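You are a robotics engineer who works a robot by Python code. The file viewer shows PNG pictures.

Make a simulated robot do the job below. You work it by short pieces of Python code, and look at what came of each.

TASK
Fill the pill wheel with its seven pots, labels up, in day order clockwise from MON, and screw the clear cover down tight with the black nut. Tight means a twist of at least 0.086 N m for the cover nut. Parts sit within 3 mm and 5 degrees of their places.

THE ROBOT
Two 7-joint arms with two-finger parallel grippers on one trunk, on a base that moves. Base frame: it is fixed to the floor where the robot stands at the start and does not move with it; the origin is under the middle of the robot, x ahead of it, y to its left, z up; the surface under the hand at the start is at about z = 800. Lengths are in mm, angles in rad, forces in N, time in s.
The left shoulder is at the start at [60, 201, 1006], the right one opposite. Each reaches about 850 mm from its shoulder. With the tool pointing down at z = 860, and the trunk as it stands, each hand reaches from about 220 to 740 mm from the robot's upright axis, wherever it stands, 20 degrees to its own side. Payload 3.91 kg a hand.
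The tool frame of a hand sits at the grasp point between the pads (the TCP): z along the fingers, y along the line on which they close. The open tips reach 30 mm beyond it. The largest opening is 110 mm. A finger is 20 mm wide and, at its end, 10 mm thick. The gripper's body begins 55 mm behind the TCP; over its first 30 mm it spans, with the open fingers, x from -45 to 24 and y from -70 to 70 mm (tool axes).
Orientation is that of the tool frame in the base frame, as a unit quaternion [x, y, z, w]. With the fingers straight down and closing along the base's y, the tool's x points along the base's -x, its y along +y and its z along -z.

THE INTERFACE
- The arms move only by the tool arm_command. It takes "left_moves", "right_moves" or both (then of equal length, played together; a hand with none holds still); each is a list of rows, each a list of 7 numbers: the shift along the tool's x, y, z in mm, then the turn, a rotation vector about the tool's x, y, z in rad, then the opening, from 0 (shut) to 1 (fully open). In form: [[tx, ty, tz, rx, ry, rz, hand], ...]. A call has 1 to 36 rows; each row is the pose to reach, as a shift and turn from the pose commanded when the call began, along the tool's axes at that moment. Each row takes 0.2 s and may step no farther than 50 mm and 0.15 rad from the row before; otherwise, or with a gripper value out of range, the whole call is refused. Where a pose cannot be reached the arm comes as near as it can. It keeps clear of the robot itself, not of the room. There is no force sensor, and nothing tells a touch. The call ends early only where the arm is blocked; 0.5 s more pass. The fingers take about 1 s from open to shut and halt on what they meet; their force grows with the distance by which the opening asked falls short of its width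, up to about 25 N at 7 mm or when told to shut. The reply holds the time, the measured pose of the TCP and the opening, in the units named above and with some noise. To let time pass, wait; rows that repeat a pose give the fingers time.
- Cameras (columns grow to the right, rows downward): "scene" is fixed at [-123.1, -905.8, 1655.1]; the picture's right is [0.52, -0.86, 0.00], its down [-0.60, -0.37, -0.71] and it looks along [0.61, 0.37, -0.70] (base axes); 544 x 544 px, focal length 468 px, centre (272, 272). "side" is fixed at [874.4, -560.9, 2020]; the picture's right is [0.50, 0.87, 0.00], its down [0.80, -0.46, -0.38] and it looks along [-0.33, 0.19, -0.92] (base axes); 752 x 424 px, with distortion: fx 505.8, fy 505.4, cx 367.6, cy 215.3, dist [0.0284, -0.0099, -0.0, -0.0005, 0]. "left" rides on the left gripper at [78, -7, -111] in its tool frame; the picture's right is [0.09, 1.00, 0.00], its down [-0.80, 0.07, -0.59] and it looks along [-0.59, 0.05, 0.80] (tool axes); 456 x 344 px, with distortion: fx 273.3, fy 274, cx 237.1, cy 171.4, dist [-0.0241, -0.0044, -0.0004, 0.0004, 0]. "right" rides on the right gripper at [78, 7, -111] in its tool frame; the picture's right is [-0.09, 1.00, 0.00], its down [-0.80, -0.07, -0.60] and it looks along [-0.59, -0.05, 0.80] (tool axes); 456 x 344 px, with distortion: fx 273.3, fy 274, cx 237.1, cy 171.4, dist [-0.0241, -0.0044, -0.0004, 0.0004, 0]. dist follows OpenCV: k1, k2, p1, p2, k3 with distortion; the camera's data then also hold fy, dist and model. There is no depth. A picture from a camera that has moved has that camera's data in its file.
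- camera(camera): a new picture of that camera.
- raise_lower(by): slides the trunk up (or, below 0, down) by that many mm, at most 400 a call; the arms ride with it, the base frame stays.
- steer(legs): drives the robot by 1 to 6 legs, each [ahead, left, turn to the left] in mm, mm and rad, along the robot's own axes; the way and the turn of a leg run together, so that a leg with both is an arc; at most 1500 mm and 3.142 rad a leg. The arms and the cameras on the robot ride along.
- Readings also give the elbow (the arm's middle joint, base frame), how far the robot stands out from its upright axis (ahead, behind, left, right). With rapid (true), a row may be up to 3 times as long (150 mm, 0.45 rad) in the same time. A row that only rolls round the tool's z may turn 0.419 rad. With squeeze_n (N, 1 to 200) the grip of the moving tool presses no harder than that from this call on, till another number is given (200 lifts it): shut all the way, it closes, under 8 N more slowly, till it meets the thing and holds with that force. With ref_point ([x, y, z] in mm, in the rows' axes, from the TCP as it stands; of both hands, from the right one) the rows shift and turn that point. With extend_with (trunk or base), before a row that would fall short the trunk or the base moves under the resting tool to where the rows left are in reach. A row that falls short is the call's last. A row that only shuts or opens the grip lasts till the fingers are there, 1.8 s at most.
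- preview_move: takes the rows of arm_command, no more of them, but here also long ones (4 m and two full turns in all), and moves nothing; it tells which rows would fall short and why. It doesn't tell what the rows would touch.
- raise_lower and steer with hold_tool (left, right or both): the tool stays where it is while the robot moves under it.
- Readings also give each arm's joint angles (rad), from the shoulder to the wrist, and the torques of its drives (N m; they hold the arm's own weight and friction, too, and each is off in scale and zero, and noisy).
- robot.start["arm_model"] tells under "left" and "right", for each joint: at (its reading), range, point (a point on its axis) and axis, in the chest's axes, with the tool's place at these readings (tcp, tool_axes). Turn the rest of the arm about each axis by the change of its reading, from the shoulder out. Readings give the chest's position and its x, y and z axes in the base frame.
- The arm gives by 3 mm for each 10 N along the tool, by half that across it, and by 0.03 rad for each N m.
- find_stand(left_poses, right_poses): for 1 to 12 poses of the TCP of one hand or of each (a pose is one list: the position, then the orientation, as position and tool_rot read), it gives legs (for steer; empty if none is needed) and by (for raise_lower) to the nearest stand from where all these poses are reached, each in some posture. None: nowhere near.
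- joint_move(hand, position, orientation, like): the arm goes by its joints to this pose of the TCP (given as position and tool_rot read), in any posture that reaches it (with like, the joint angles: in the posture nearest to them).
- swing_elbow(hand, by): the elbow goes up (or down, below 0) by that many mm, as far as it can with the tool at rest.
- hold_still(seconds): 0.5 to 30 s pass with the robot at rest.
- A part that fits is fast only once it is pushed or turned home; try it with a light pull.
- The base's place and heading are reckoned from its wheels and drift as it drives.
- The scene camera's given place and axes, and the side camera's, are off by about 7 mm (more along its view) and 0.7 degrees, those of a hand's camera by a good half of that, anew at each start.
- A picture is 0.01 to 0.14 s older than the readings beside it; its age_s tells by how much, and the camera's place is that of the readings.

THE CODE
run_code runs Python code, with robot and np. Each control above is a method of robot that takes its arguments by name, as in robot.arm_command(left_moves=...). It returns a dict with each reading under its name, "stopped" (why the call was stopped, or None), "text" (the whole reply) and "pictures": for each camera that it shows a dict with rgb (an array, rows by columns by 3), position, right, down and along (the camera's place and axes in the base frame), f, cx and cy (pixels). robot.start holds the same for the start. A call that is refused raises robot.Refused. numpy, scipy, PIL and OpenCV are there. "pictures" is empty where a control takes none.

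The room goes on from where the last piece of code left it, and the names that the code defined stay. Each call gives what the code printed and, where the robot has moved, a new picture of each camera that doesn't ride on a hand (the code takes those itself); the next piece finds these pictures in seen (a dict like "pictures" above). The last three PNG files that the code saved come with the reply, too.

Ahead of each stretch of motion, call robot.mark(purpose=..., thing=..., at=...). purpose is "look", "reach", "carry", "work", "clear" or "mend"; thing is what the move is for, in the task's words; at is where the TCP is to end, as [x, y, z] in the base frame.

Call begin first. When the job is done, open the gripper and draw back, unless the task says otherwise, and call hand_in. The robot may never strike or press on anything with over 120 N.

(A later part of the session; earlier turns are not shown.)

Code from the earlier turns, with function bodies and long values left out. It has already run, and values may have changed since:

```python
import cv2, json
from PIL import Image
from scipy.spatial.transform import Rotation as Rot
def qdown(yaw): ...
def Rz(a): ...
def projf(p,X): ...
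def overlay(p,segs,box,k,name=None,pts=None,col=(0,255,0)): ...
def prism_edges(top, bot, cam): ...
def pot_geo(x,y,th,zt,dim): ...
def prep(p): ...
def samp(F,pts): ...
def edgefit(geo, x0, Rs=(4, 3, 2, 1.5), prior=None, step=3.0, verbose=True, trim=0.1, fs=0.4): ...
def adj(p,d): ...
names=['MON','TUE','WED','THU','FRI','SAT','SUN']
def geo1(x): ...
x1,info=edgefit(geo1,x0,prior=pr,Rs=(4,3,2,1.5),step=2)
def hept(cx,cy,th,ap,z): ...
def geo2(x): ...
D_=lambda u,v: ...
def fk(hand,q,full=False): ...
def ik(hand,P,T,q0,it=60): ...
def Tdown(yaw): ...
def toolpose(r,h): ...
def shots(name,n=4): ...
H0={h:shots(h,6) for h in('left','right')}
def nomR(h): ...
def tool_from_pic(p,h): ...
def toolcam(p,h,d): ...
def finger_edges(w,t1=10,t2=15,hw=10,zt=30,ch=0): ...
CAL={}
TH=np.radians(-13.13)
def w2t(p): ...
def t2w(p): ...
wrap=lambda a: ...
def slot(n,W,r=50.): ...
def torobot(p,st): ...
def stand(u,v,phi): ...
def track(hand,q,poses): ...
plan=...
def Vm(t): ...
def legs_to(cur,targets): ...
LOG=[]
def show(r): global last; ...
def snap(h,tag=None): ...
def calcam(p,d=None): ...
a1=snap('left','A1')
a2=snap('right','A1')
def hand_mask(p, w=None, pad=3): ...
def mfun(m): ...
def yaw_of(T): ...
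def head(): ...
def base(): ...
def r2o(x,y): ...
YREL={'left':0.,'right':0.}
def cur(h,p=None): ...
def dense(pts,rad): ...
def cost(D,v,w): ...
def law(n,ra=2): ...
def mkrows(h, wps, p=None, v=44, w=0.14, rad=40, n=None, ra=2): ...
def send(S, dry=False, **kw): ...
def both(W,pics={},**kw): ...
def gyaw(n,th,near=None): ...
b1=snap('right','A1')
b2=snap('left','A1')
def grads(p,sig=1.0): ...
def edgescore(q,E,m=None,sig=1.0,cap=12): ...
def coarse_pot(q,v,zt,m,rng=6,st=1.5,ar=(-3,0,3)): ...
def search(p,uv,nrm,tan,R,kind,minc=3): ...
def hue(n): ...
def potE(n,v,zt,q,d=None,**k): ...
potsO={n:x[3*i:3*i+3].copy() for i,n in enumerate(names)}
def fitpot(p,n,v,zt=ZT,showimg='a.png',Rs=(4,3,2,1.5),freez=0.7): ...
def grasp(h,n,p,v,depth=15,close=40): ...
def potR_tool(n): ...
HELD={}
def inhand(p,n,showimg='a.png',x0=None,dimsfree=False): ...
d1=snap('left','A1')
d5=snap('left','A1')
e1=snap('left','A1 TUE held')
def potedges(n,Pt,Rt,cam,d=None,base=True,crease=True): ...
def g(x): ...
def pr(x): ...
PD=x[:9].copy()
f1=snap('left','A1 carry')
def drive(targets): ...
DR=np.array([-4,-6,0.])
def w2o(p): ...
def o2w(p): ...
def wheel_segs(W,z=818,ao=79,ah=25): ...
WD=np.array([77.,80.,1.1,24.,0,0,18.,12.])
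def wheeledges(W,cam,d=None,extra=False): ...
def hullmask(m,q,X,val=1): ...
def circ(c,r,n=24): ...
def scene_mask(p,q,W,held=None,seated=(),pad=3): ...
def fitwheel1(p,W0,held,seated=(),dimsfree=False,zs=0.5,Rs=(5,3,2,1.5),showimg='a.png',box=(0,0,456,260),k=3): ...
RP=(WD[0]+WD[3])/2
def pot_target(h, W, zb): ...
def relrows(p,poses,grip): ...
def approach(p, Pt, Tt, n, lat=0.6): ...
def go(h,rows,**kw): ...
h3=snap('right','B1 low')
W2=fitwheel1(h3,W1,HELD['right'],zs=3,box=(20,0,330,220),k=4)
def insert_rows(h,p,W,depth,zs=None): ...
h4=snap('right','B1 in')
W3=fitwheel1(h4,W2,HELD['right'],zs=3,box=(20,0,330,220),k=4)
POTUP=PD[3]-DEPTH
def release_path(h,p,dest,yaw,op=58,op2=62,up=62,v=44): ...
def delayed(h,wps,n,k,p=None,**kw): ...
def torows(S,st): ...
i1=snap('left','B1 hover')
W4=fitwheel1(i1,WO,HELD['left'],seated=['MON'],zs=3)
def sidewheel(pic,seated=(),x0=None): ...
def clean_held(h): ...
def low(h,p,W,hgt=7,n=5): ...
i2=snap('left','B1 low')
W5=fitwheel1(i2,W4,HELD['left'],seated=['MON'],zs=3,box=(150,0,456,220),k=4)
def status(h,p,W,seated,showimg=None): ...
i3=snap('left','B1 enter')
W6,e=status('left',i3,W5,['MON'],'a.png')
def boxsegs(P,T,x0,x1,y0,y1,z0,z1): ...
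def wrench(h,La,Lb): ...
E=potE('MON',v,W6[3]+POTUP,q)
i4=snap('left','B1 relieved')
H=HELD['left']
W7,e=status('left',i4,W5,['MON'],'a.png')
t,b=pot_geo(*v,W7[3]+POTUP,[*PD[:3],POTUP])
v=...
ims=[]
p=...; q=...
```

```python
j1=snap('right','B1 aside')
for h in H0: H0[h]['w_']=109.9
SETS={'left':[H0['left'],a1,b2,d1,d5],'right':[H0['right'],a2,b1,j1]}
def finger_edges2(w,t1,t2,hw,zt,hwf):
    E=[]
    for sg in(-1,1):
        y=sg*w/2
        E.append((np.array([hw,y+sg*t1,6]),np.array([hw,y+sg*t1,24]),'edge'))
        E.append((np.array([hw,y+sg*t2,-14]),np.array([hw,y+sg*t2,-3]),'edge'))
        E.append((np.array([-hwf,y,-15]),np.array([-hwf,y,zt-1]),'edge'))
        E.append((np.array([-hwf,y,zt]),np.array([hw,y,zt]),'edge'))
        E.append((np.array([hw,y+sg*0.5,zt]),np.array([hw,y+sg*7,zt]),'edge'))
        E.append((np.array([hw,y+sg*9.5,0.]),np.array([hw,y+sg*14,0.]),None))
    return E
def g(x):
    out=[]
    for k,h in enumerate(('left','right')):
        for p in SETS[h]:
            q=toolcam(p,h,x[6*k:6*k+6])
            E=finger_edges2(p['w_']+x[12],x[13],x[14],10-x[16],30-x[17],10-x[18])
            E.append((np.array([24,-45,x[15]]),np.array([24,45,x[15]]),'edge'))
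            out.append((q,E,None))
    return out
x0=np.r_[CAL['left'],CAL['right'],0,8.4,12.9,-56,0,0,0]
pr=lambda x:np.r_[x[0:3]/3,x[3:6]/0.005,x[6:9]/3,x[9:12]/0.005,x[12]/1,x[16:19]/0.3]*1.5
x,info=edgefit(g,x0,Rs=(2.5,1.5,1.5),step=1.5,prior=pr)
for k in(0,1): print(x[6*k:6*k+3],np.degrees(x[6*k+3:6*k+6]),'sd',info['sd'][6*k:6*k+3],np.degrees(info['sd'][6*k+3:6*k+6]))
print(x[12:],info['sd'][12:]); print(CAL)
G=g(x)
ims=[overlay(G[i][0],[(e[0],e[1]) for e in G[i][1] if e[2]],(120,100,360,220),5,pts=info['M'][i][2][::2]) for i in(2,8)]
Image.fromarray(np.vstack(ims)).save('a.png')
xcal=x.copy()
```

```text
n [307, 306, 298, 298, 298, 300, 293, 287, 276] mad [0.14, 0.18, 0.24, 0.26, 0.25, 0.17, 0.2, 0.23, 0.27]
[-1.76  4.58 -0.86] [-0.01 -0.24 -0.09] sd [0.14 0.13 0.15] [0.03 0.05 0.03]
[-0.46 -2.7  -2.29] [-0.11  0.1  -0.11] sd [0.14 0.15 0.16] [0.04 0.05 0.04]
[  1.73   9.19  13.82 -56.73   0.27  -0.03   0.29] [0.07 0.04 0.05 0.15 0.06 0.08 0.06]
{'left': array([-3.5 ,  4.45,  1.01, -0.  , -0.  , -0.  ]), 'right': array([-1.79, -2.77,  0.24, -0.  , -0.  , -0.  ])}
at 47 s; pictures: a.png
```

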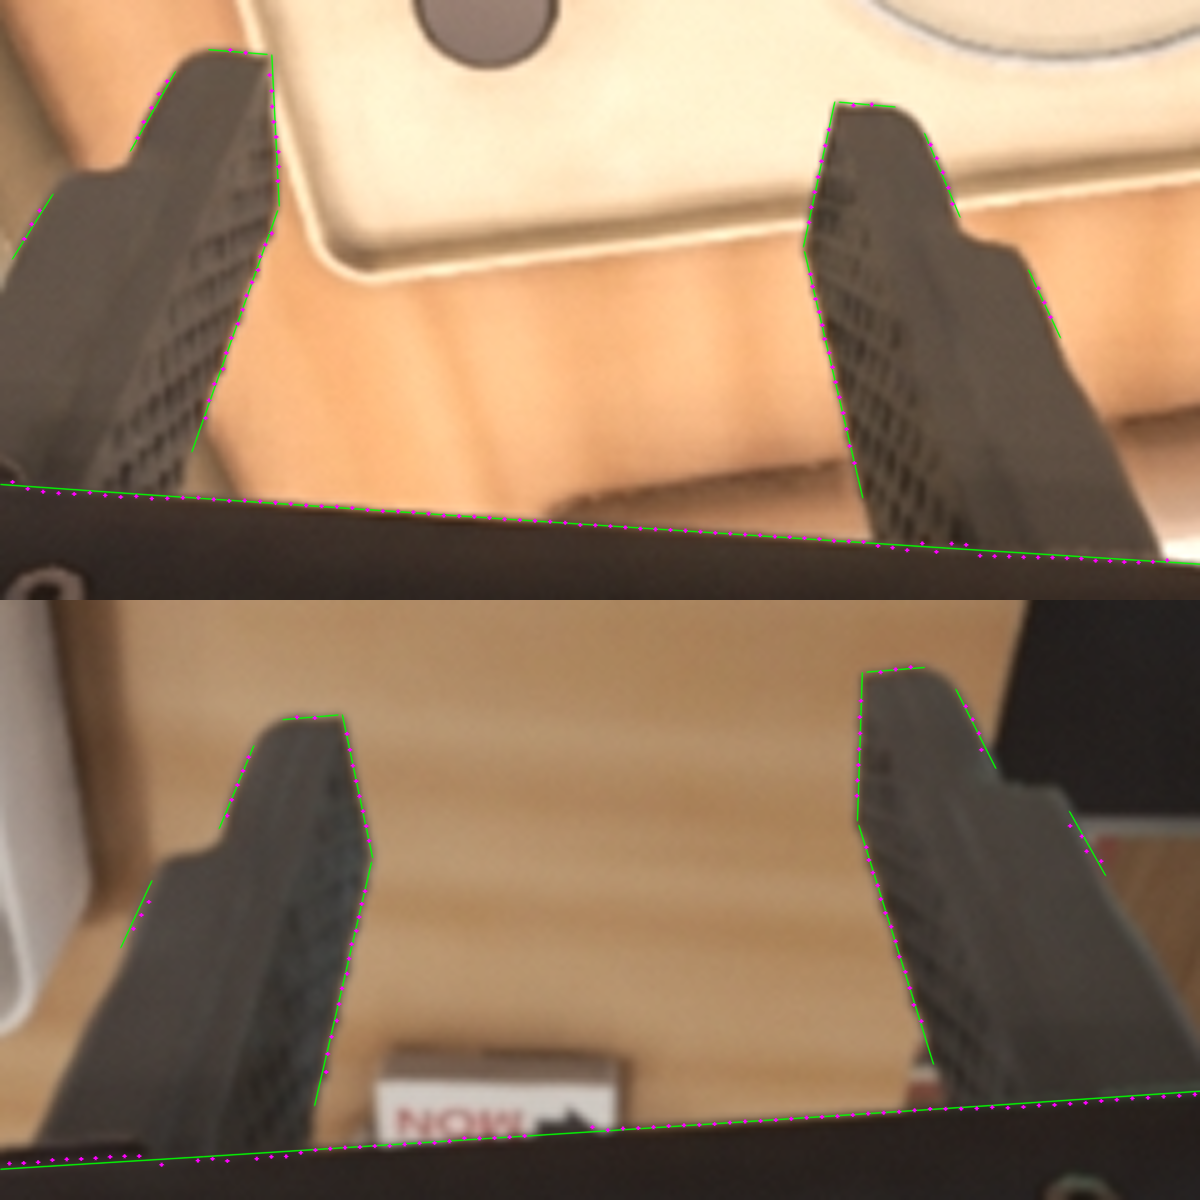

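```python
CAL['left']=xcal[:6].copy(); CAL['right']=xcal[6:12].copy()
WD[[0,1,3]]*=0.996; RP=(WD[0]+WD[3])/2; ZT=835.2
def hand_mask(p,w=None,pad=3):
    h=p['hand']; w=(p['w_'] if w is None else w)+1.2
    q=toolcam(p,h,CAL[h]); m=np.zeros(p['rgb'].shape[:2],np.uint8)
    def box(x0,x1,y0,y1,z0,z1):
        c=np.array([[x,y,z] for x in(x0,x1) for y in(y0,y1) for z in(z0,z1)],float)
        cv2.fillConvexPoly(m,cv2.convexHull(np.round(projf(q,c)).astype(np.int32)),1)
    if w<200:
        for sg in(-1,1):
            box(-10,10,sg*w/2,sg*(w/2+10),-50,30); box(-10,10,sg*w/2,sg*(w/2+15),-50,2)
    e=projf(q,np.array([[24,-55,-56.7],[24,55,-56.7]])); k=(e[1,1]-e[0,1])/(e[1,0]-e[0,0])
    cv2.fillConvexPoly(m,np.round([[0,e[0,1]-k*e[0,0]],[456,e[0,1]+k*(456-e[0,0])],[456,344],[0,344]]).astype(np.int32),1)
    return cv2.dilate(m,np.ones((2*pad+1,2*pad+1),np.uint8))
xs=[inhand(p,'TUE',showimg=None,x0=[2,0.2,11.2,0,0,0]) for p in(e1,f1,i1,i4)]
HELD['left']=('TUE',np.mean(xs,0)); clean_held('left'); print(HELD['left'])
for p,W_ in((i2,W5),(i3,W6),(i4,W7)):
    W_,e=status('left',p,W_+[0,0,0,2.5],['MON'])
    q=calcam(p); v=slot('MON',W_,RP); mf=mfun(scene_mask(p,q,W_,HELD['left']))
    g=lambda x:[(q,potE('MON',x,W_[3]+POTUP,q,base=False),mf)]
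    xm,info=edgefit(g,v,Rs=(2.5,1.5),step=1.5,prior=lambda x:[(x[2]-v[2])/0.02])
    t,b=pot_geo(*xm,W_[3]+POTUP+PD[8],[*PD[:3],POTUP])
    print('  MON off its place',(Rz(-v[2])@(xm-v))[:2],np.degrees(xm[2]-v[2]).round(1),'corner in tool',((t-p['P'])@p['T'])[0])
W7=W_
```

```text
n [254] mad [0.13]
TUE in hand [ 1.54  0.11 10.68] [ 0.31 -0.06 -0.09] []
n [255] mad [0.19]
TUE in hand [ 1.08  0.01 11.03] [-0.21  0.3  -0.17] []
n [251] mad [0.17]
TUE in hand [ 1.46  0.09 10.9 ] [ 0.3  -0.09 -0.22] []
n [254] mad [0.16]
TUE in hand [ 1.58  0.12 10.57] [ 0.06  0.1  -0.23] []
('TUE', array([ 1.41,  0.08, 10.79,  0.  ,  0.  , -0.  ]))
n [429] mad [0.21]
wheel [915.68  10.93] 166.23 [817.64] sd [0.02 0.04 0.   0.06]
pot bottom vs pocket: outward -2.09, sideways 1.58, height 8.43; turn [ 0.44  0.56 -0.04]
n [56] mad [0.2]
  MON off its place [-0.85 -0.22] 0.6 corner in tool [-9.76 25.73 30.23]
n [426] mad [0.2]
wheel [915.21  10.92] 166.36 [818.33] sd [0.02 0.04 0.   0.06]
pot bottom vs pocket: outward -1.68, sideways 1.41, height 6.93; turn [0.75 1.55 0.29]
n [55] mad [0.24]
  MON off its place [-0.78 -0.35] 0.3 corner in tool [-10.19  26.35  29.25]
n [428] mad [0.22]
wheel [916.05  10.76] 166.28 [817.81] sd [0.02 0.04 0.   0.07]
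pot bottom vs pocket: outward -0.01, sideways -0.66, height 8.49; turn [-0.09  0.01  0.08]
n [50] mad [0.38]
  MON off its place [-0.05 -0.81] -0.5 corner in tool [-12.34  27.17  29.93]
at 47 s; pictures: none, as the robot has not moved
```

```python
r=go('left',[[0,0,-3,0,0,0,0]])
i5=snap('left','B1 free'); W8,e=status('left',i5,W7,['MON'])
def nbr(p,W_,n,held,showimg=None):
    q=calcam(p); v=slot(n,W_,RP); mf=mfun(scene_mask(p,q,W_,held))
    g=lambda x:[(q,potE(n,x,W_[3]+POTUP,q,base=False),mf)]
    xm,info=edgefit(g,v,Rs=(2.5,1.5),step=1.5,prior=lambda x:np.r_[(x[:2]-v[:2])/1.0*0.5,(x[2]-v[2])/0.02],verbose=False)
    t,b=pot_geo(*xm,W_[3]+POTUP+PD[8],[*PD[:3],POTUP]); c=(t-p['P'])@p['T']
    print('  ',n,'n',len(info['rs'][0]),'off its place',(Rz(-v[2])@(xm-v))[:2],np.degrees(xm[2]-v[2]).round(1),'inner corners in tool',c[0],c[3])
    if showimg: overlay(q,[(e[0],e[1]) for e in potE(n,xm,W_[3]+POTUP,q) if e[2]],(100,0,400,230),4,showimg,pts=info['M'][0][2])
    return xm
nbr(i5,W8,'MON',HELD['left'],'a.png'); print(wrench('left',LOG[-5],LOG[-1]))
```

```text
t 47.9 stopped None base [935.9, 511.6, -1.771] chest [934.4, 509.3, 1005.2]
  left [892.6, 57.2, 872.9] yaw -155.2 w 49.7 q [-0.319, 0.728, 0.122, 1.707, -0.506, 0.927, -0.173] tq [-3.53, -12.03, 2.97, -3.63, 0.04, 0.0, 0.07]
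  right [648.2, 97.3, 980.9] yaw -6.2 w 57.8 q [-0.07, 0.387, 0.11, 1.66, -0.415, 1.189, -1.307] tq [-5.88, -10.5, 1.69, -7.11, -0.01, -0.04, 0.03]
n [431] mad [0.2]
wheel [915.45  11.15] 166.27 [817.3] sd [0.02 0.04 0.   0.06]
pot bottom vs pocket: outward 1.20, sideways -1.18, height 10.00; turn [-0.2  -0.25  0.07]
   MON n 51 off its place [-0.55 -0.67] 0.3 inner corners in tool [-12.41  28.4   31.29] [-23.81  42.87  31.2 ]
(array([-5.03,  3.29,  1.3 ]), array([0.64, 1.05, 0.05]), array([2.19, 1.53, 1.24, 0.34, 0.47, 0.05]))
at 48 s; pictures: scene, side, a.png
```

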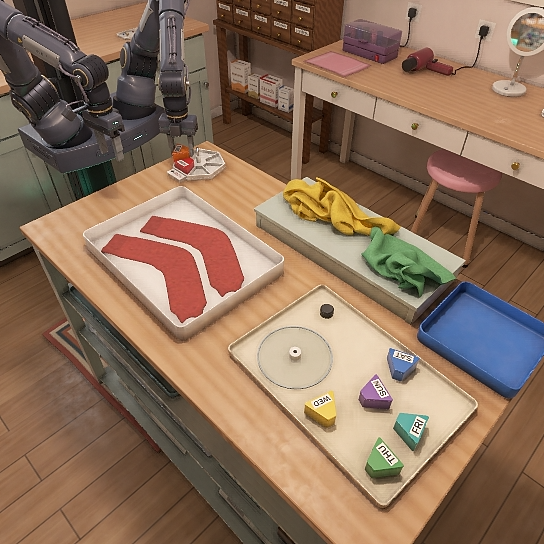

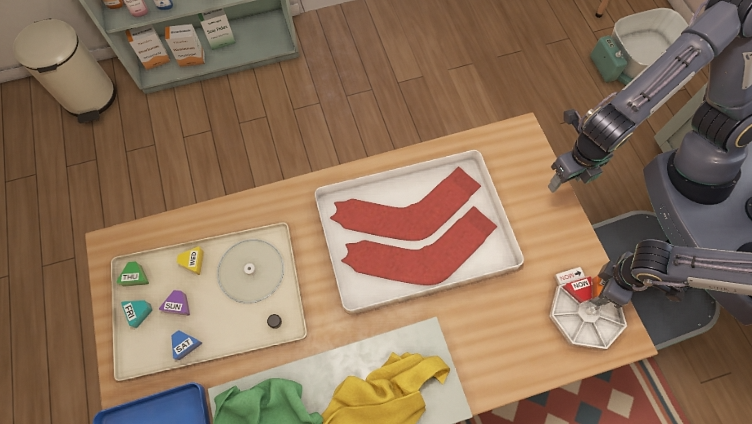

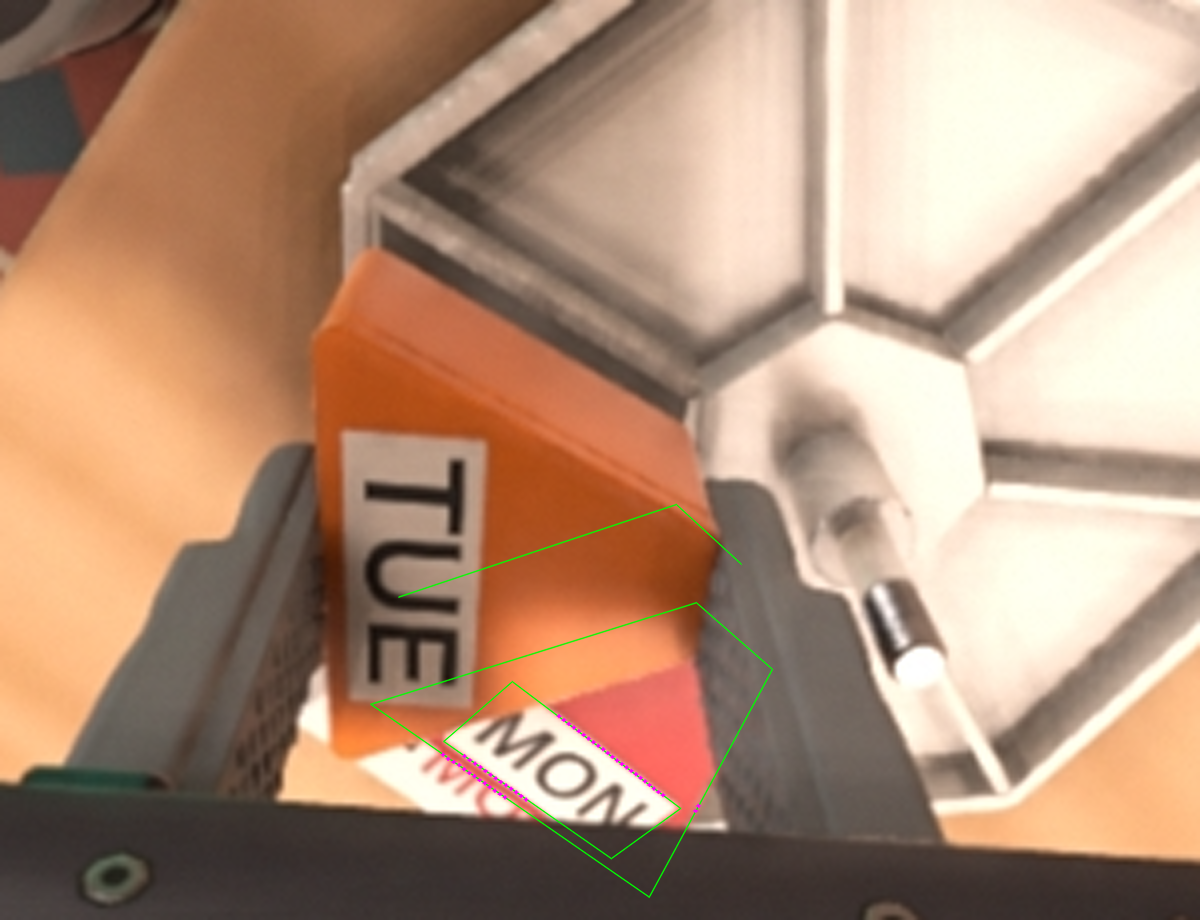

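```python
def step_rows(h,p,W,e,aim,zs,tilt=False):
    # e: present (outward, sideways, height); aim: (outward, sideways)
    n=HELD[h][0]; a=slot(n,W)[2]; rows=[]
    rv=np.zeros(3)
    if tilt:
        Pt,Tt=pot_target(h,W,W[3]); rv=Rot.from_matrix(p['T'].T@Tt).as_rotvec(); rv[:2]=0
    for z in zs:
        d=p['T'].T@(Rz(a)@[aim[0]-e[0],aim[1]-e[1],z-e[2]]); rows.append([*map(float,d),*map(float,rv),0.])
    return rows
robot.mark(purpose='carry',thing='TUE pot into its pocket',at=[892.,56.,851.])
r=go('left',step_rows('left',i5,W8,e,(0.4,-0.9),[9,6.5,4]))
i6=snap('left','B1 step'); W9,e=status('left',i6,W8,['MON']); nbr(i6,W9,'MON',HELD['left'],'a.png');
```

```text
t 48.7 stopped None base [935.9, 511.6, -1.771] chest [934.4, 509.3, 1005.3]
  left [893.3, 55.1, 869.4] yaw -155.2 w 49.7 q [-0.318, 0.738, 0.119, 1.707, -0.51, 0.915, -0.171] tq [-3.58, -11.5, 2.44, -4.09, -0.11, -0.09, 0.07]
  right [648.2, 97.3, 980.7] yaw -6.2 w 57.8 q [-0.07, 0.387, 0.11, 1.66, -0.415, 1.187, -1.307] tq [-5.71, -10.21, 1.74, -7.3, 0.02, -0.06, 0.05]
n [423] mad [0.24]
wheel [915.13  10.53] 166.16 [817.55] sd [0.03 0.04 0.   0.07]
pot bottom vs pocket: outward 0.33, sideways -0.54, height 5.37; turn [-0.12 -0.24  0.1 ]
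   MON n 45 off its place [-0.57 -0.58] 0.3 inner corners in tool [-11.83  27.59  26.69] [-23.24  42.04  26.62]
at 49 s; pictures: scene, side, a.png
```

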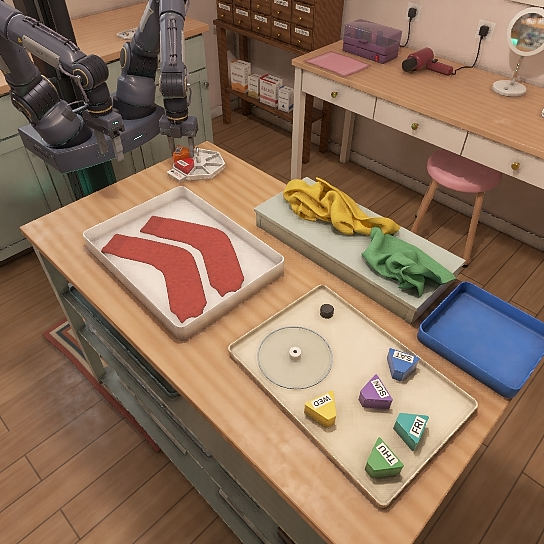

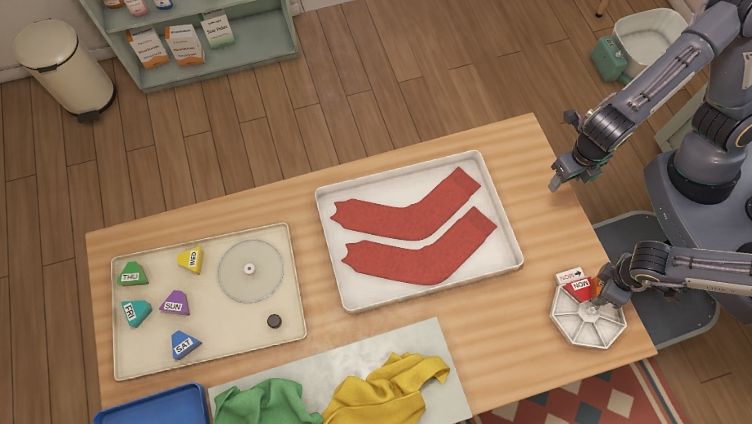

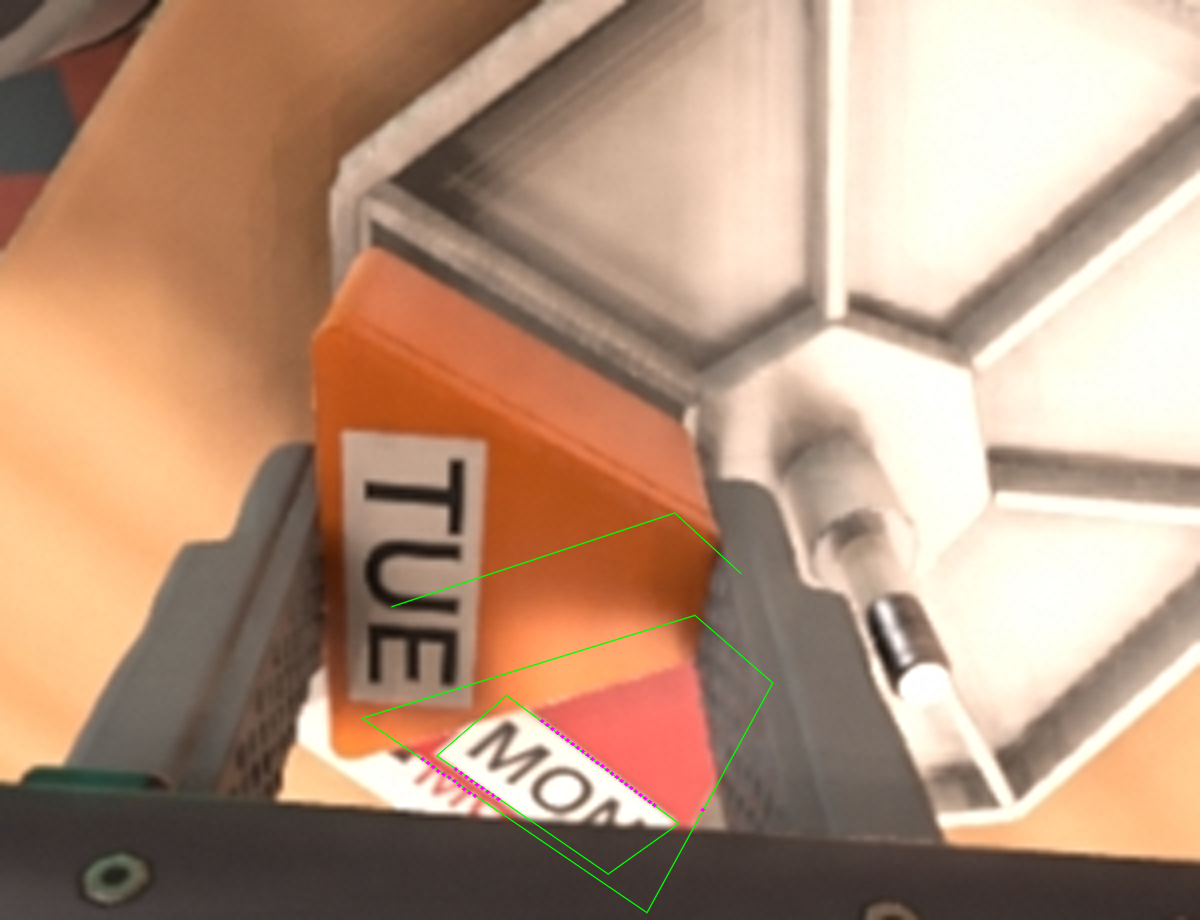

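```python
r=go('left',step_rows('left',i6,W9,e,(0.2,-0.4),[2.5,-1,-5,-9,-11.5,-13]))
i7=snap('left','B1 in'); W10,e=status('left',i7,W9,['MON'],'a.png'); nbr(i7,W10,'MON',HELD['left'])
print(wrench('left',LOG[-2],LOG[-1]))
```

```text
t 50.2 stopped None base [935.9, 511.6, -1.771] chest [934.4, 509.4, 1005.3]
  left [894.5, 57.1, 851.2] yaw -155.2 w 49.7 q [-0.314, 0.771, 0.103, 1.719, -0.527, 0.869, -0.159] tq [-3.2, -11.0, 2.23, -3.72, 0.16, 0.06, 0.04]
  right [648.2, 97.4, 980.7] yaw -6.2 w 57.8 q [-0.07, 0.387, 0.11, 1.66, -0.415, 1.187, -1.307] tq [-5.77, -10.13, 1.84, -7.38, 0.01, -0.07, 0.04]
n [370] mad [0.32]
wheel [916.07   9.89] 166.26 [818.73] sd [0.03 0.04 0.   0.06]
pot bottom vs pocket: outward 0.50, sideways -0.79, height -12.32; turn [-0.28 -0.13  0.12]
   MON n 59 off its place [-0.34 -0.6 ] -0.3 inner corners in tool [-12.22  27.84   9.01] [-23.78  42.18   8.94]
(array([-0.32, -0.51, -0.74]), array([-0.5 , -0.02, -0.03]), array([2.17, 1.52, 1.29, 0.34, 0.47, 0.05]))
at 50 s; pictures: scene, side, a.png
```

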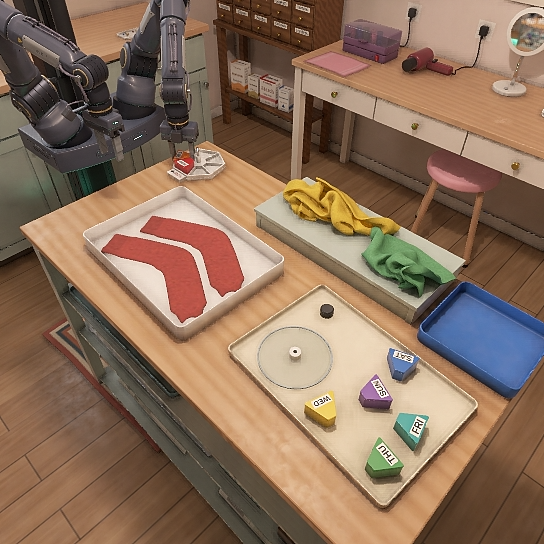

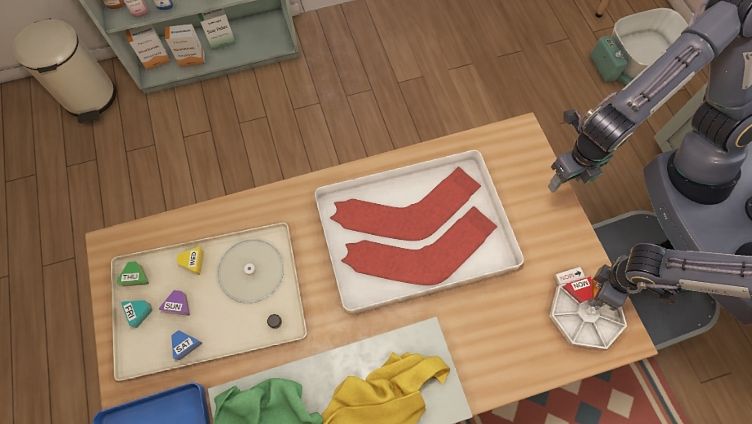

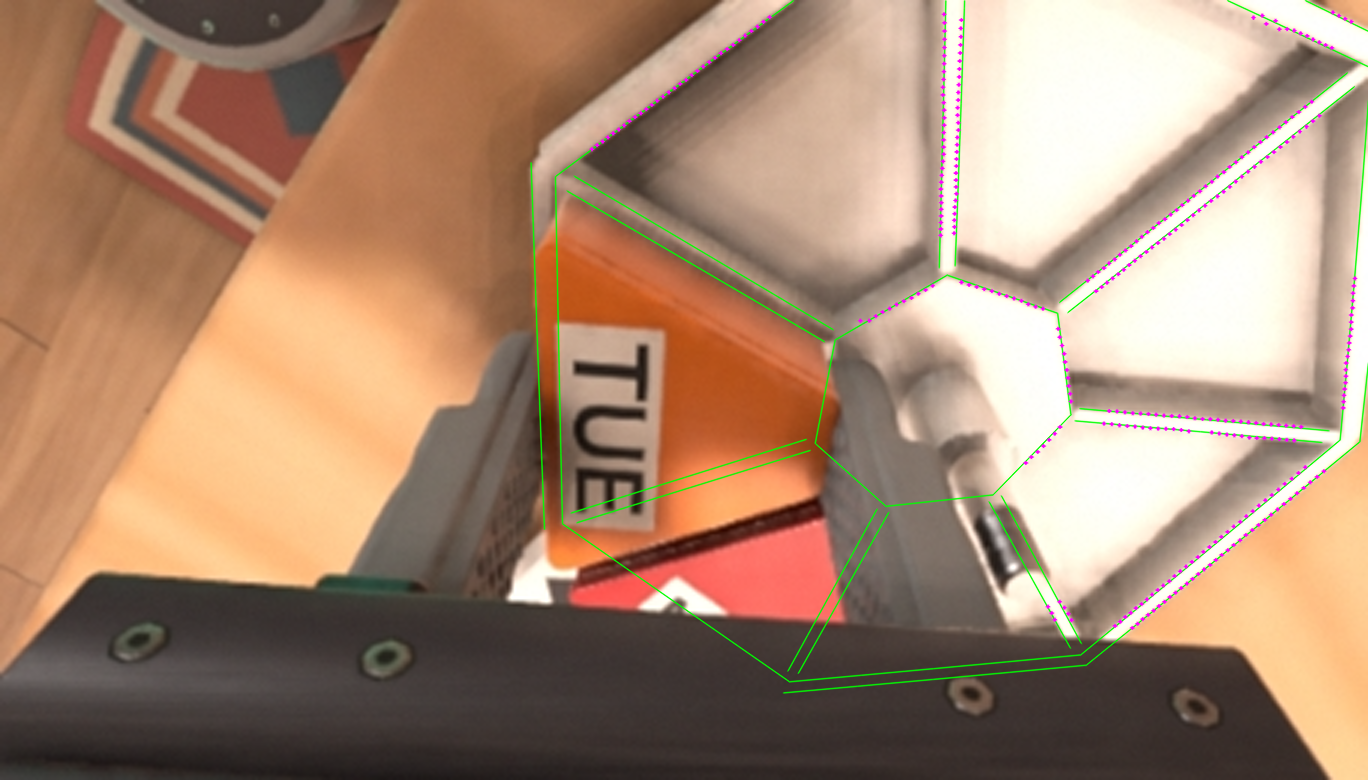

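```python
DEPTH=12.3; POTUP=PD[3]-DEPTH
cl=r2o(450,150)
SL=release_path('left',i7,[cl[0],cl[1],985],np.radians(-18),op=57,op2=57)
robot.mark(purpose='clear',thing='TUE pot',at=[float(cl[0]),float(cl[1]),985.])
r=send({'left':SL})
k1=snap('left','B1 after')
seated=['MON','TUE']
def check(p,W,seated,held=None,showimg='a.png',box=(0,0,456,260),k=3,Rs=(4,2.5,1.5)):
    q=calcam(p); W_=fitwheel1(p,W,held,seated=seated,zs=3,showimg=None,Rs=Rs)
    m=scene_mask(p,q,W_,held); segs=[(e[0],e[1]) for e in wheeledges(W_,q['position']) if e[2]] if len(seated)<3 else []
    for n in seated:
        v=slot(n,W_,RP); g=lambda x:[(q,potE(n,x,x[3],q,base=False,crease=False),mfun(m))]
        xm,info=edgefit(g,np.r_[v,W_[3]+POTUP],Rs=(2.5,1.5),step=1.5,verbose=False,prior=lambda x:np.r_[(x[:2]-v[:2])/3*0.5,(x[2]-v[2])/0.05,(x[3]-W_[3]-POTUP)/1*0.5])
        print('  ',n,'n',len(info['rs'][0]),'off',(Rz(-v[2])@(xm[:3]-v))[:2],'turn',np.degrees(xm[2]-v[2]).round(1),'top over rim',(xm[3]-W_[3]).round(1))
        segs+=[(e[0],e[1]) for e in g(xm)[0][1] if e[2]]
    if showimg: overlay(q,segs,box,k,showimg)
    return W_
WO=check(k1,W10-[0,0,0,1],seated); sidewheel(seen['side'],seated)
```

```text
rows 10 preview: every row is in reach
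t 53.0 stopped None base [935.9, 511.6, -1.771] chest [934.8, 509.5, 1005.3]
  left [994.1, 37.9, 983.4] yaw -119.6 w 56.8 q [-0.271, 0.414, 0.005, 1.677, -0.365, 1.176, 0.119] tq [-3.23, -8.85, 2.13, -5.24, -0.02, -0.12, 0.0]
  right [648.5, 97.2, 980.7] yaw -6.2 w 57.8 q [-0.07, 0.389, 0.11, 1.658, -0.415, 1.187, -1.309] tq [-6.02, -10.65, 1.84, -7.33, 0.01, -0.05, 0.03]
n [298] mad [0.21]
wheel [915.56  11.25] 166.13 [817.4] sd [0.06 0.08 0.   0.21]
   MON n 67 off [-0.28 -1.06] turn 0.1 top over rim 22.2
   TUE n 83 off [ 0.16 -1.36] turn 0.4 top over rim 22.5
side: wheel [921.2   22.18] 166.78
at 53 s; pictures: scene, side, a.png
```

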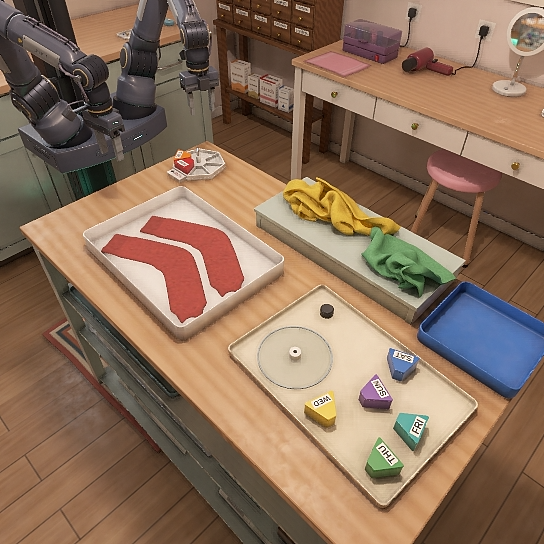

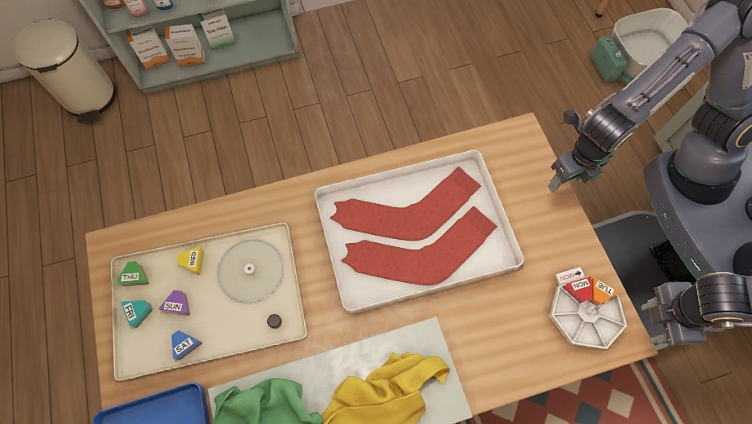

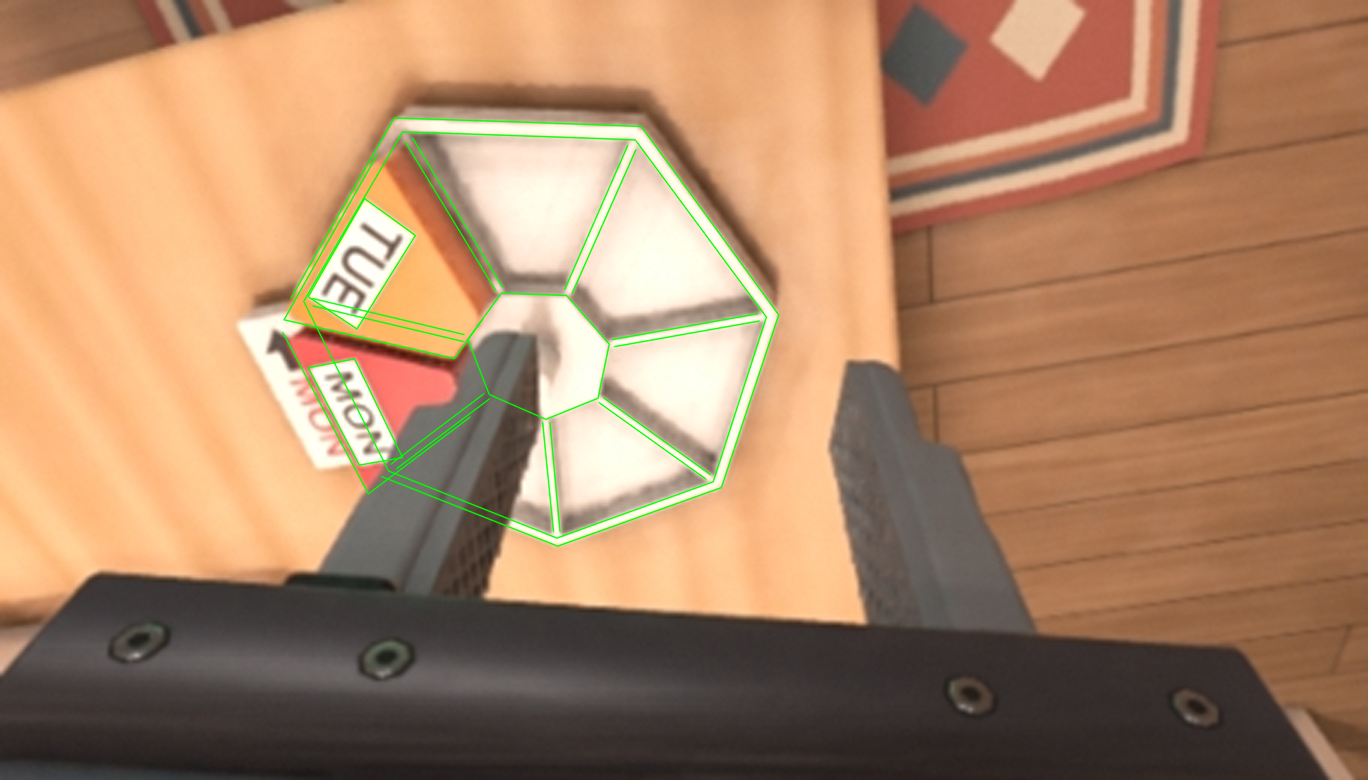

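```python
WREF=np.array([916.,12.,np.radians(166.25),817.]); POTREF={n:potsO[n].copy() for n in names}
robot.mark(purpose='reach',thing='WED and THU pots on the tray',at=[float(potsO['THU'][0]),float(potsO['THU'][1]),985.])
SA=stand(-15,-620,0)
r=drive([w2o(stand(329,702,-90)),w2o(stand(-31,342,0)),w2o(SA)])
print('aim',w2o(SA),'got',base(),w2t(o2w(base())))
left_on=['WED','THU','FRI','SAT','SUN']
def traypics():
    ps=[snap('left','A'),snap('right','A')]; ims=[]
    for p in ps:
        q=calcam(p); segs=[]
        for n in left_on:
            t,b=pot_geo(*potsO[n],ZT,PD[:4])
            if np.all(((t-q['position'])@q['R'][2])>0.6*np.linalg.norm(t-q['position'],axis=1)): segs+=[(e[0],e[1]) for e in prism_edges(t,b,q['position'])]
        ims.append(overlay(q,segs,(0,0,456,230),2))
    Image.fromarray(np.vstack(ims)).save('a.png'); return ps
l1,l2=traypics()
```

```text
[[   5.44 -468.33   -0.03]
 [  -0.   -565.49    1.57]
 [  16.   -962.      0.  ]]
t 64.1 stopped None base [-142.4, -621.2, -0.207] chest [-142.7, -620.1, 1006.1]
  left [330.2, -566.1, 984.1] yaw -30.4 w 56.8 q [-0.272, 0.414, 0.005, 1.677, -0.365, 1.176, 0.119] tq [-2.79, -8.9, 2.51, -5.24, -0.06, -0.04, -0.02]
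  right [268.3, -912.2, 981.3] yaw 83.0 w 57.8 q [-0.07, 0.389, 0.11, 1.656, -0.415, 1.189, -1.309] tq [-6.32, -10.04, 1.97, -7.53, 0.04, -0.02, 0.03]
aim [-159.45 -606.38   -0.23] got [-142.7  -620.1    -0.21] [   4.43 -629.55]
at 64 s; pictures: scene, side, a.png
```

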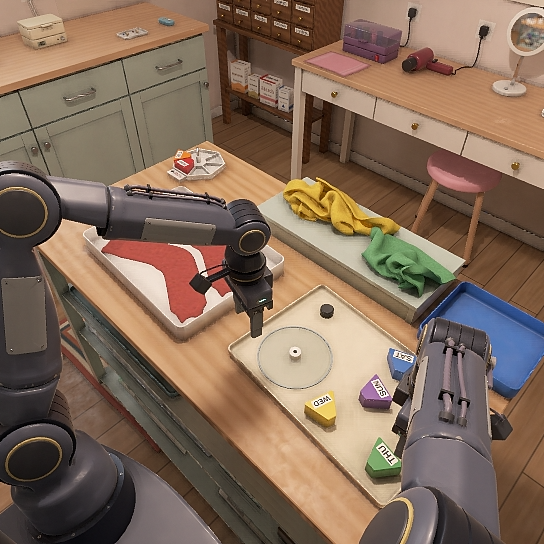

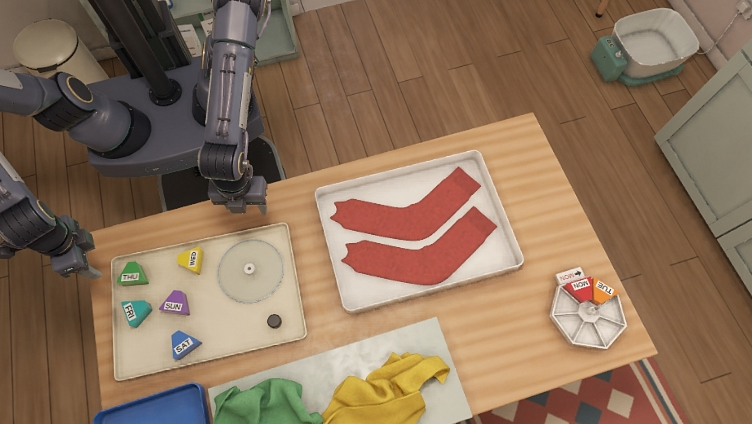

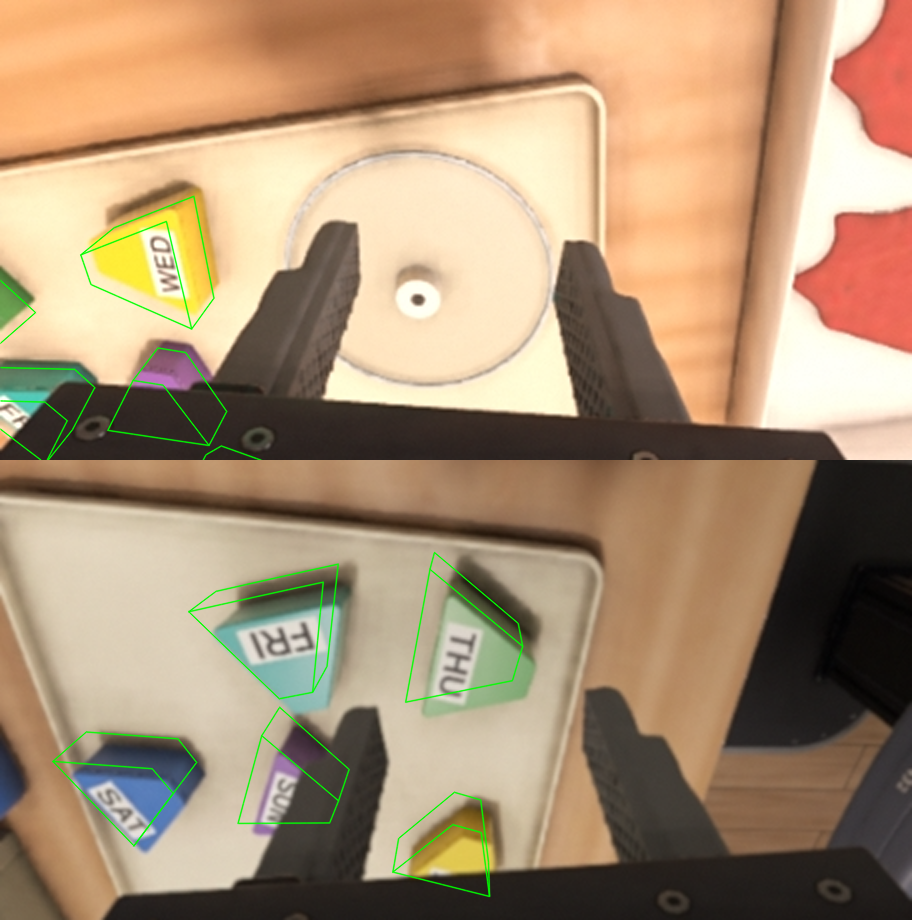

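```python
def shiftv(v,d,c): 
    return np.r_[(Rz(d[2])@np.r_[v[:2]-c,0])[:2]+c+d[:2],v[2]+d[2]]
def visible(q,X): 
    X=np.atleast_2d(X); return np.all(((X-q['position'])@q['R'][2])>0.62*np.linalg.norm(X-q['position'],axis=1))
def relocate(ps,ns,rng=27):
    global potsO,DR
    c=np.mean([potsO[n][:2] for n in ns],0); Q=[]
    for p in ps:
        grads(p,2.0); q=calcam(p); Q.append((q,hand_mask(p),[n for n in ns if visible(q,np.r_[potsO[n][:2],ZT])]))
    def score(d): return sum(edgescore(q,sum([potE(n,shiftv(potsO[n],d,c),ZT,q) for n in vn],[]),m,2.0,8)*len(vn) for q,m,vn in Q if vn)
    best=max(((score(np.array([dx,dy,0.])),dx,dy) for dx in np.arange(-rng,rng+1,3.) for dy in np.arange(-rng,rng+1,3.)))
    g=lambda x:[(q,sum([potE(n,shiftv(potsO[n],x,c),ZT,q,base=False) for n in vn],[]),mfun(m)) for q,m,vn in Q if vn]
    x,info=edgefit(g,[best[1],best[2],0],Rs=(5,3,2),step=3)
    print('coarse',best[1:],'shift',x[:2],np.degrees(x[2]).round(2))
    ims=[overlay(q,[(e[0],e[1]) for e in E if e[2]],(0,0,456,230),2) for q,E,_ in g(x)]
    Image.fromarray(np.vstack(ims)).save('a.png')
    potsO={n:shiftv(potsO[n],x,c) for n in potsO}
    DR=shiftv(DR,x,c); print('DR',DR[:2],np.degrees(DR[2]).round(2),'stand in table frame',w2t(o2w(base())),np.degrees(o2w(base())[2]-TH).round(1))
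    return x
relocate([l1,l2],left_on)
```

```text
n [68, 207] mad [0.41, 0.51]
coarse (np.float64(-3.0), np.float64(9.0)) shift [-4.37 10.18] -0.26
DR [-4.48  5.9 ] -0.26 stand in table frame [  10.55 -641.  ] 1.5
at 64 s; pictures: a.png
```

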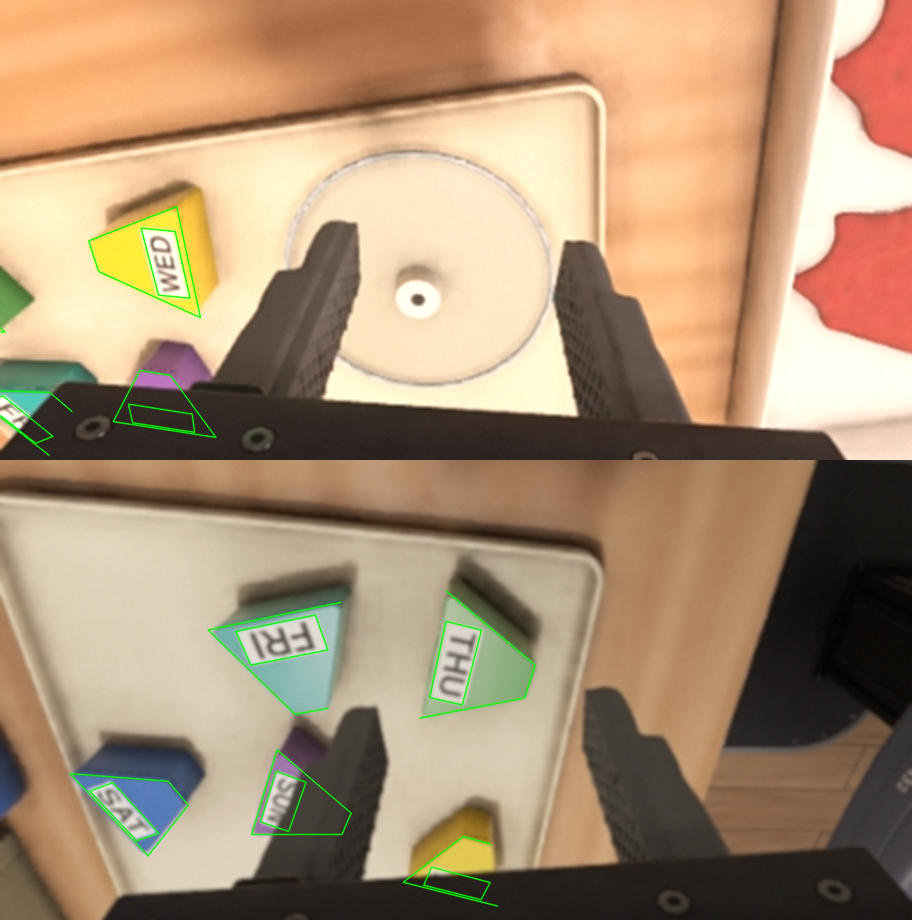

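```python
def grasp(h,n,p,v,depth=14,side=-3.,op=62,radial=0.,v_=30):
    y=gyaw(n,v[2],YREL[h]); z=v[3]+30-depth
    c=v[:2]+(Rz(v[2])@[radial,side,0])[:2]
    ps,st=mkrows(h,[[c[0],c[1],min(z+45,p['P'][2]-8),y,op],[c[0],c[1],z,y,op]],p,v=v_,rad=15)
    ps=np.vstack([ps,np.r_[ps[-1][:4],0]])
    robot.mark(purpose='reach',thing=n+' pot',at=[float(c[0]),float(c[1]),float(z)])
    return send({h:(ps,st)})
v=fitpot(l2,'THU',potsO['THU'],ZT,showimg=None)
r=grasp('right','THU',l2,v)
m1=snap('right','A2 THU held'); x=inhand(m1,'THU',x0=[3*plan['THU'][1]*-1*-1*0+0,0,16,0,0,0],showimg='a.png')
```

```text
n [112] mad [0.32]
THU fit [ 272.57 -879.66] -25.8 ztop 836.7 in tool [-30.75  -0.75 145.23]
rows 8 preview: every row is in reach
t 67.6 stopped None base [-142.3, -620.8, -0.207] chest [-140.6, -618.2, 1006.2]
  left [329.6, -563.5, 983.6] yaw -30.4 w 56.8 q [-0.272, 0.414, 0.005, 1.677, -0.365, 1.176, 0.117] tq [-2.99, -8.98, 2.21, -5.25, -0.02, -0.05, -0.01]
  right [272.3, -881.5, 852.4] yaw 64.2 w 49.7 q [-0.112, 0.62, -0.002, 1.808, -0.485, 0.813, -0.862] tq [-5.69, -11.13, 1.5, -5.33, -0.05, 0.04, -0.01]
n [229] mad [0.11]
THU in hand [-1.11  0.12 16.08] [ 0.45 -0.11  0.11] []
at 68 s; pictures: scene, side, a.png
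```

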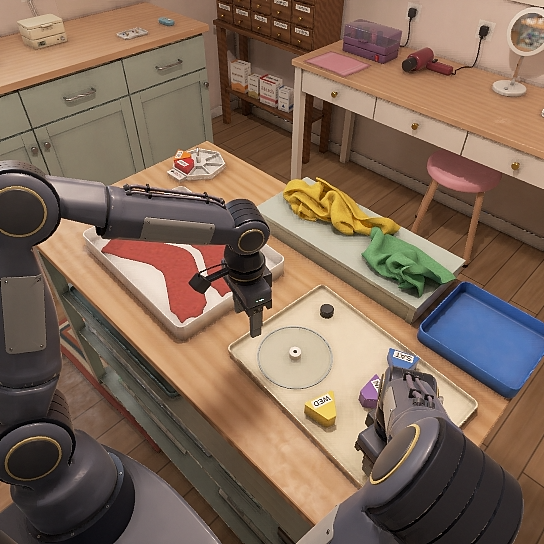

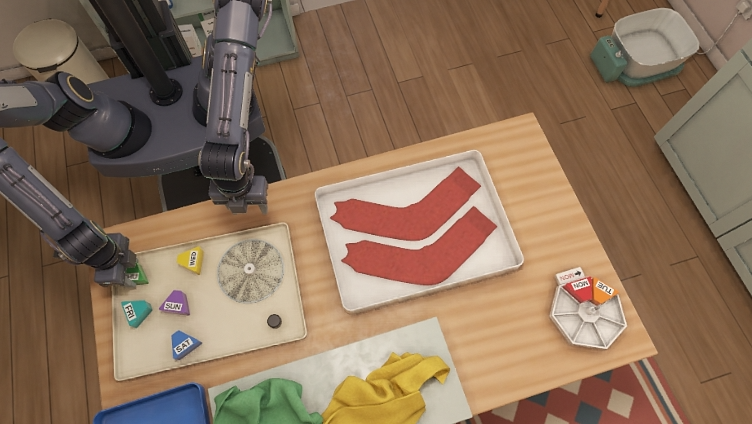

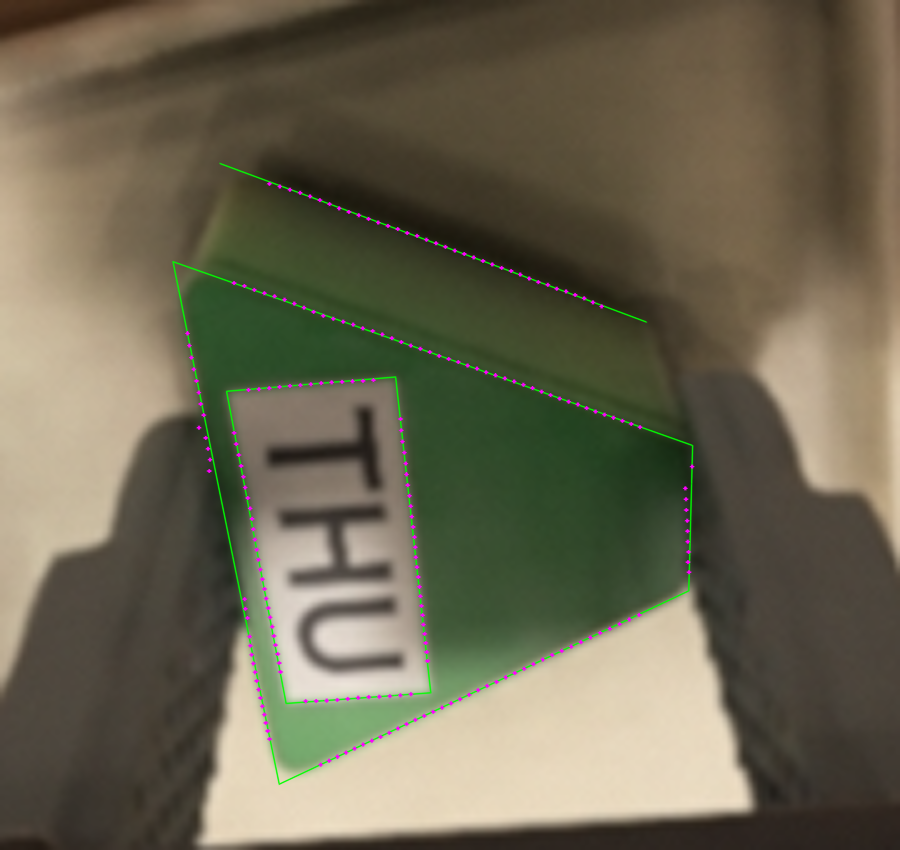

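```python
def lift_path(h,dest,yaw,z1=925,n=None):
    P=cur(h)[0]; return mkrows(h,[[P[0],P[1],z1,YREL[h],0],[dest[0],dest[1],dest[2],yaw,0]],rad=45,ra=3,n=n)
cr=r2o(455,-290)
SR=lift_path('right',[cr[0],cr[1],975],np.radians(140))
w=potsO['WED']; c=w[:2]+(Rz(w[2])@[0,-3,0])[:2]
SL=delayed('left',[[c[0],c[1],900,gyaw('WED',w[2],YREL['left']),62]],len(SR[0]),4)
robot.mark(purpose='reach',thing='WED pot (the right hand lifts THU)',at=[float(c[0]),float(c[1]),900.])
r=send({'right':SR,'left':SL})
m2=snap('left','A2 hover'); v=fitpot(m2,'WED',potsO['WED'],ZT,Rs=(6,4,2,1.5))
m3=snap('right','A2 carry'); inhand(m3,'THU',x0=HELD['right'][1],showimg='b.png')
```

```text
rows 12 preview: every row is in reach
t 71.3 stopped None base [-142.3, -620.8, -0.207] chest [-141.1, -618.7, 1005.6]
  left [315.0, -754.0, 899.2] yaw -31.6 w 61.8 q [-0.532, 0.859, 0.042, 1.445, -0.379, 1.059, 0.44] tq [-3.83, -12.66, 1.85, -4.98, -0.01, -0.01, 0.03]
  right [243.5, -996.2, 974.9] yaw 128.0 w 49.7 q [0.218, 0.335, 0.211, 1.651, -0.459, 1.19, -2.279] tq [-5.71, -10.41, 2.11, -7.66, 0.03, 0.03, -0.02]
n [178] mad [0.17]
WED fit [ 309.83 -751.68] 57.9 ztop 835.5 in tool [ 3.84 -0.17 64.03]
n [235] mad [0.15]
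THU in hand [-1.33  0.08 16.35] [ 0.39 -0.08  0.09] []
at 71 s; pictures: scene, side, a.png, b.png
```

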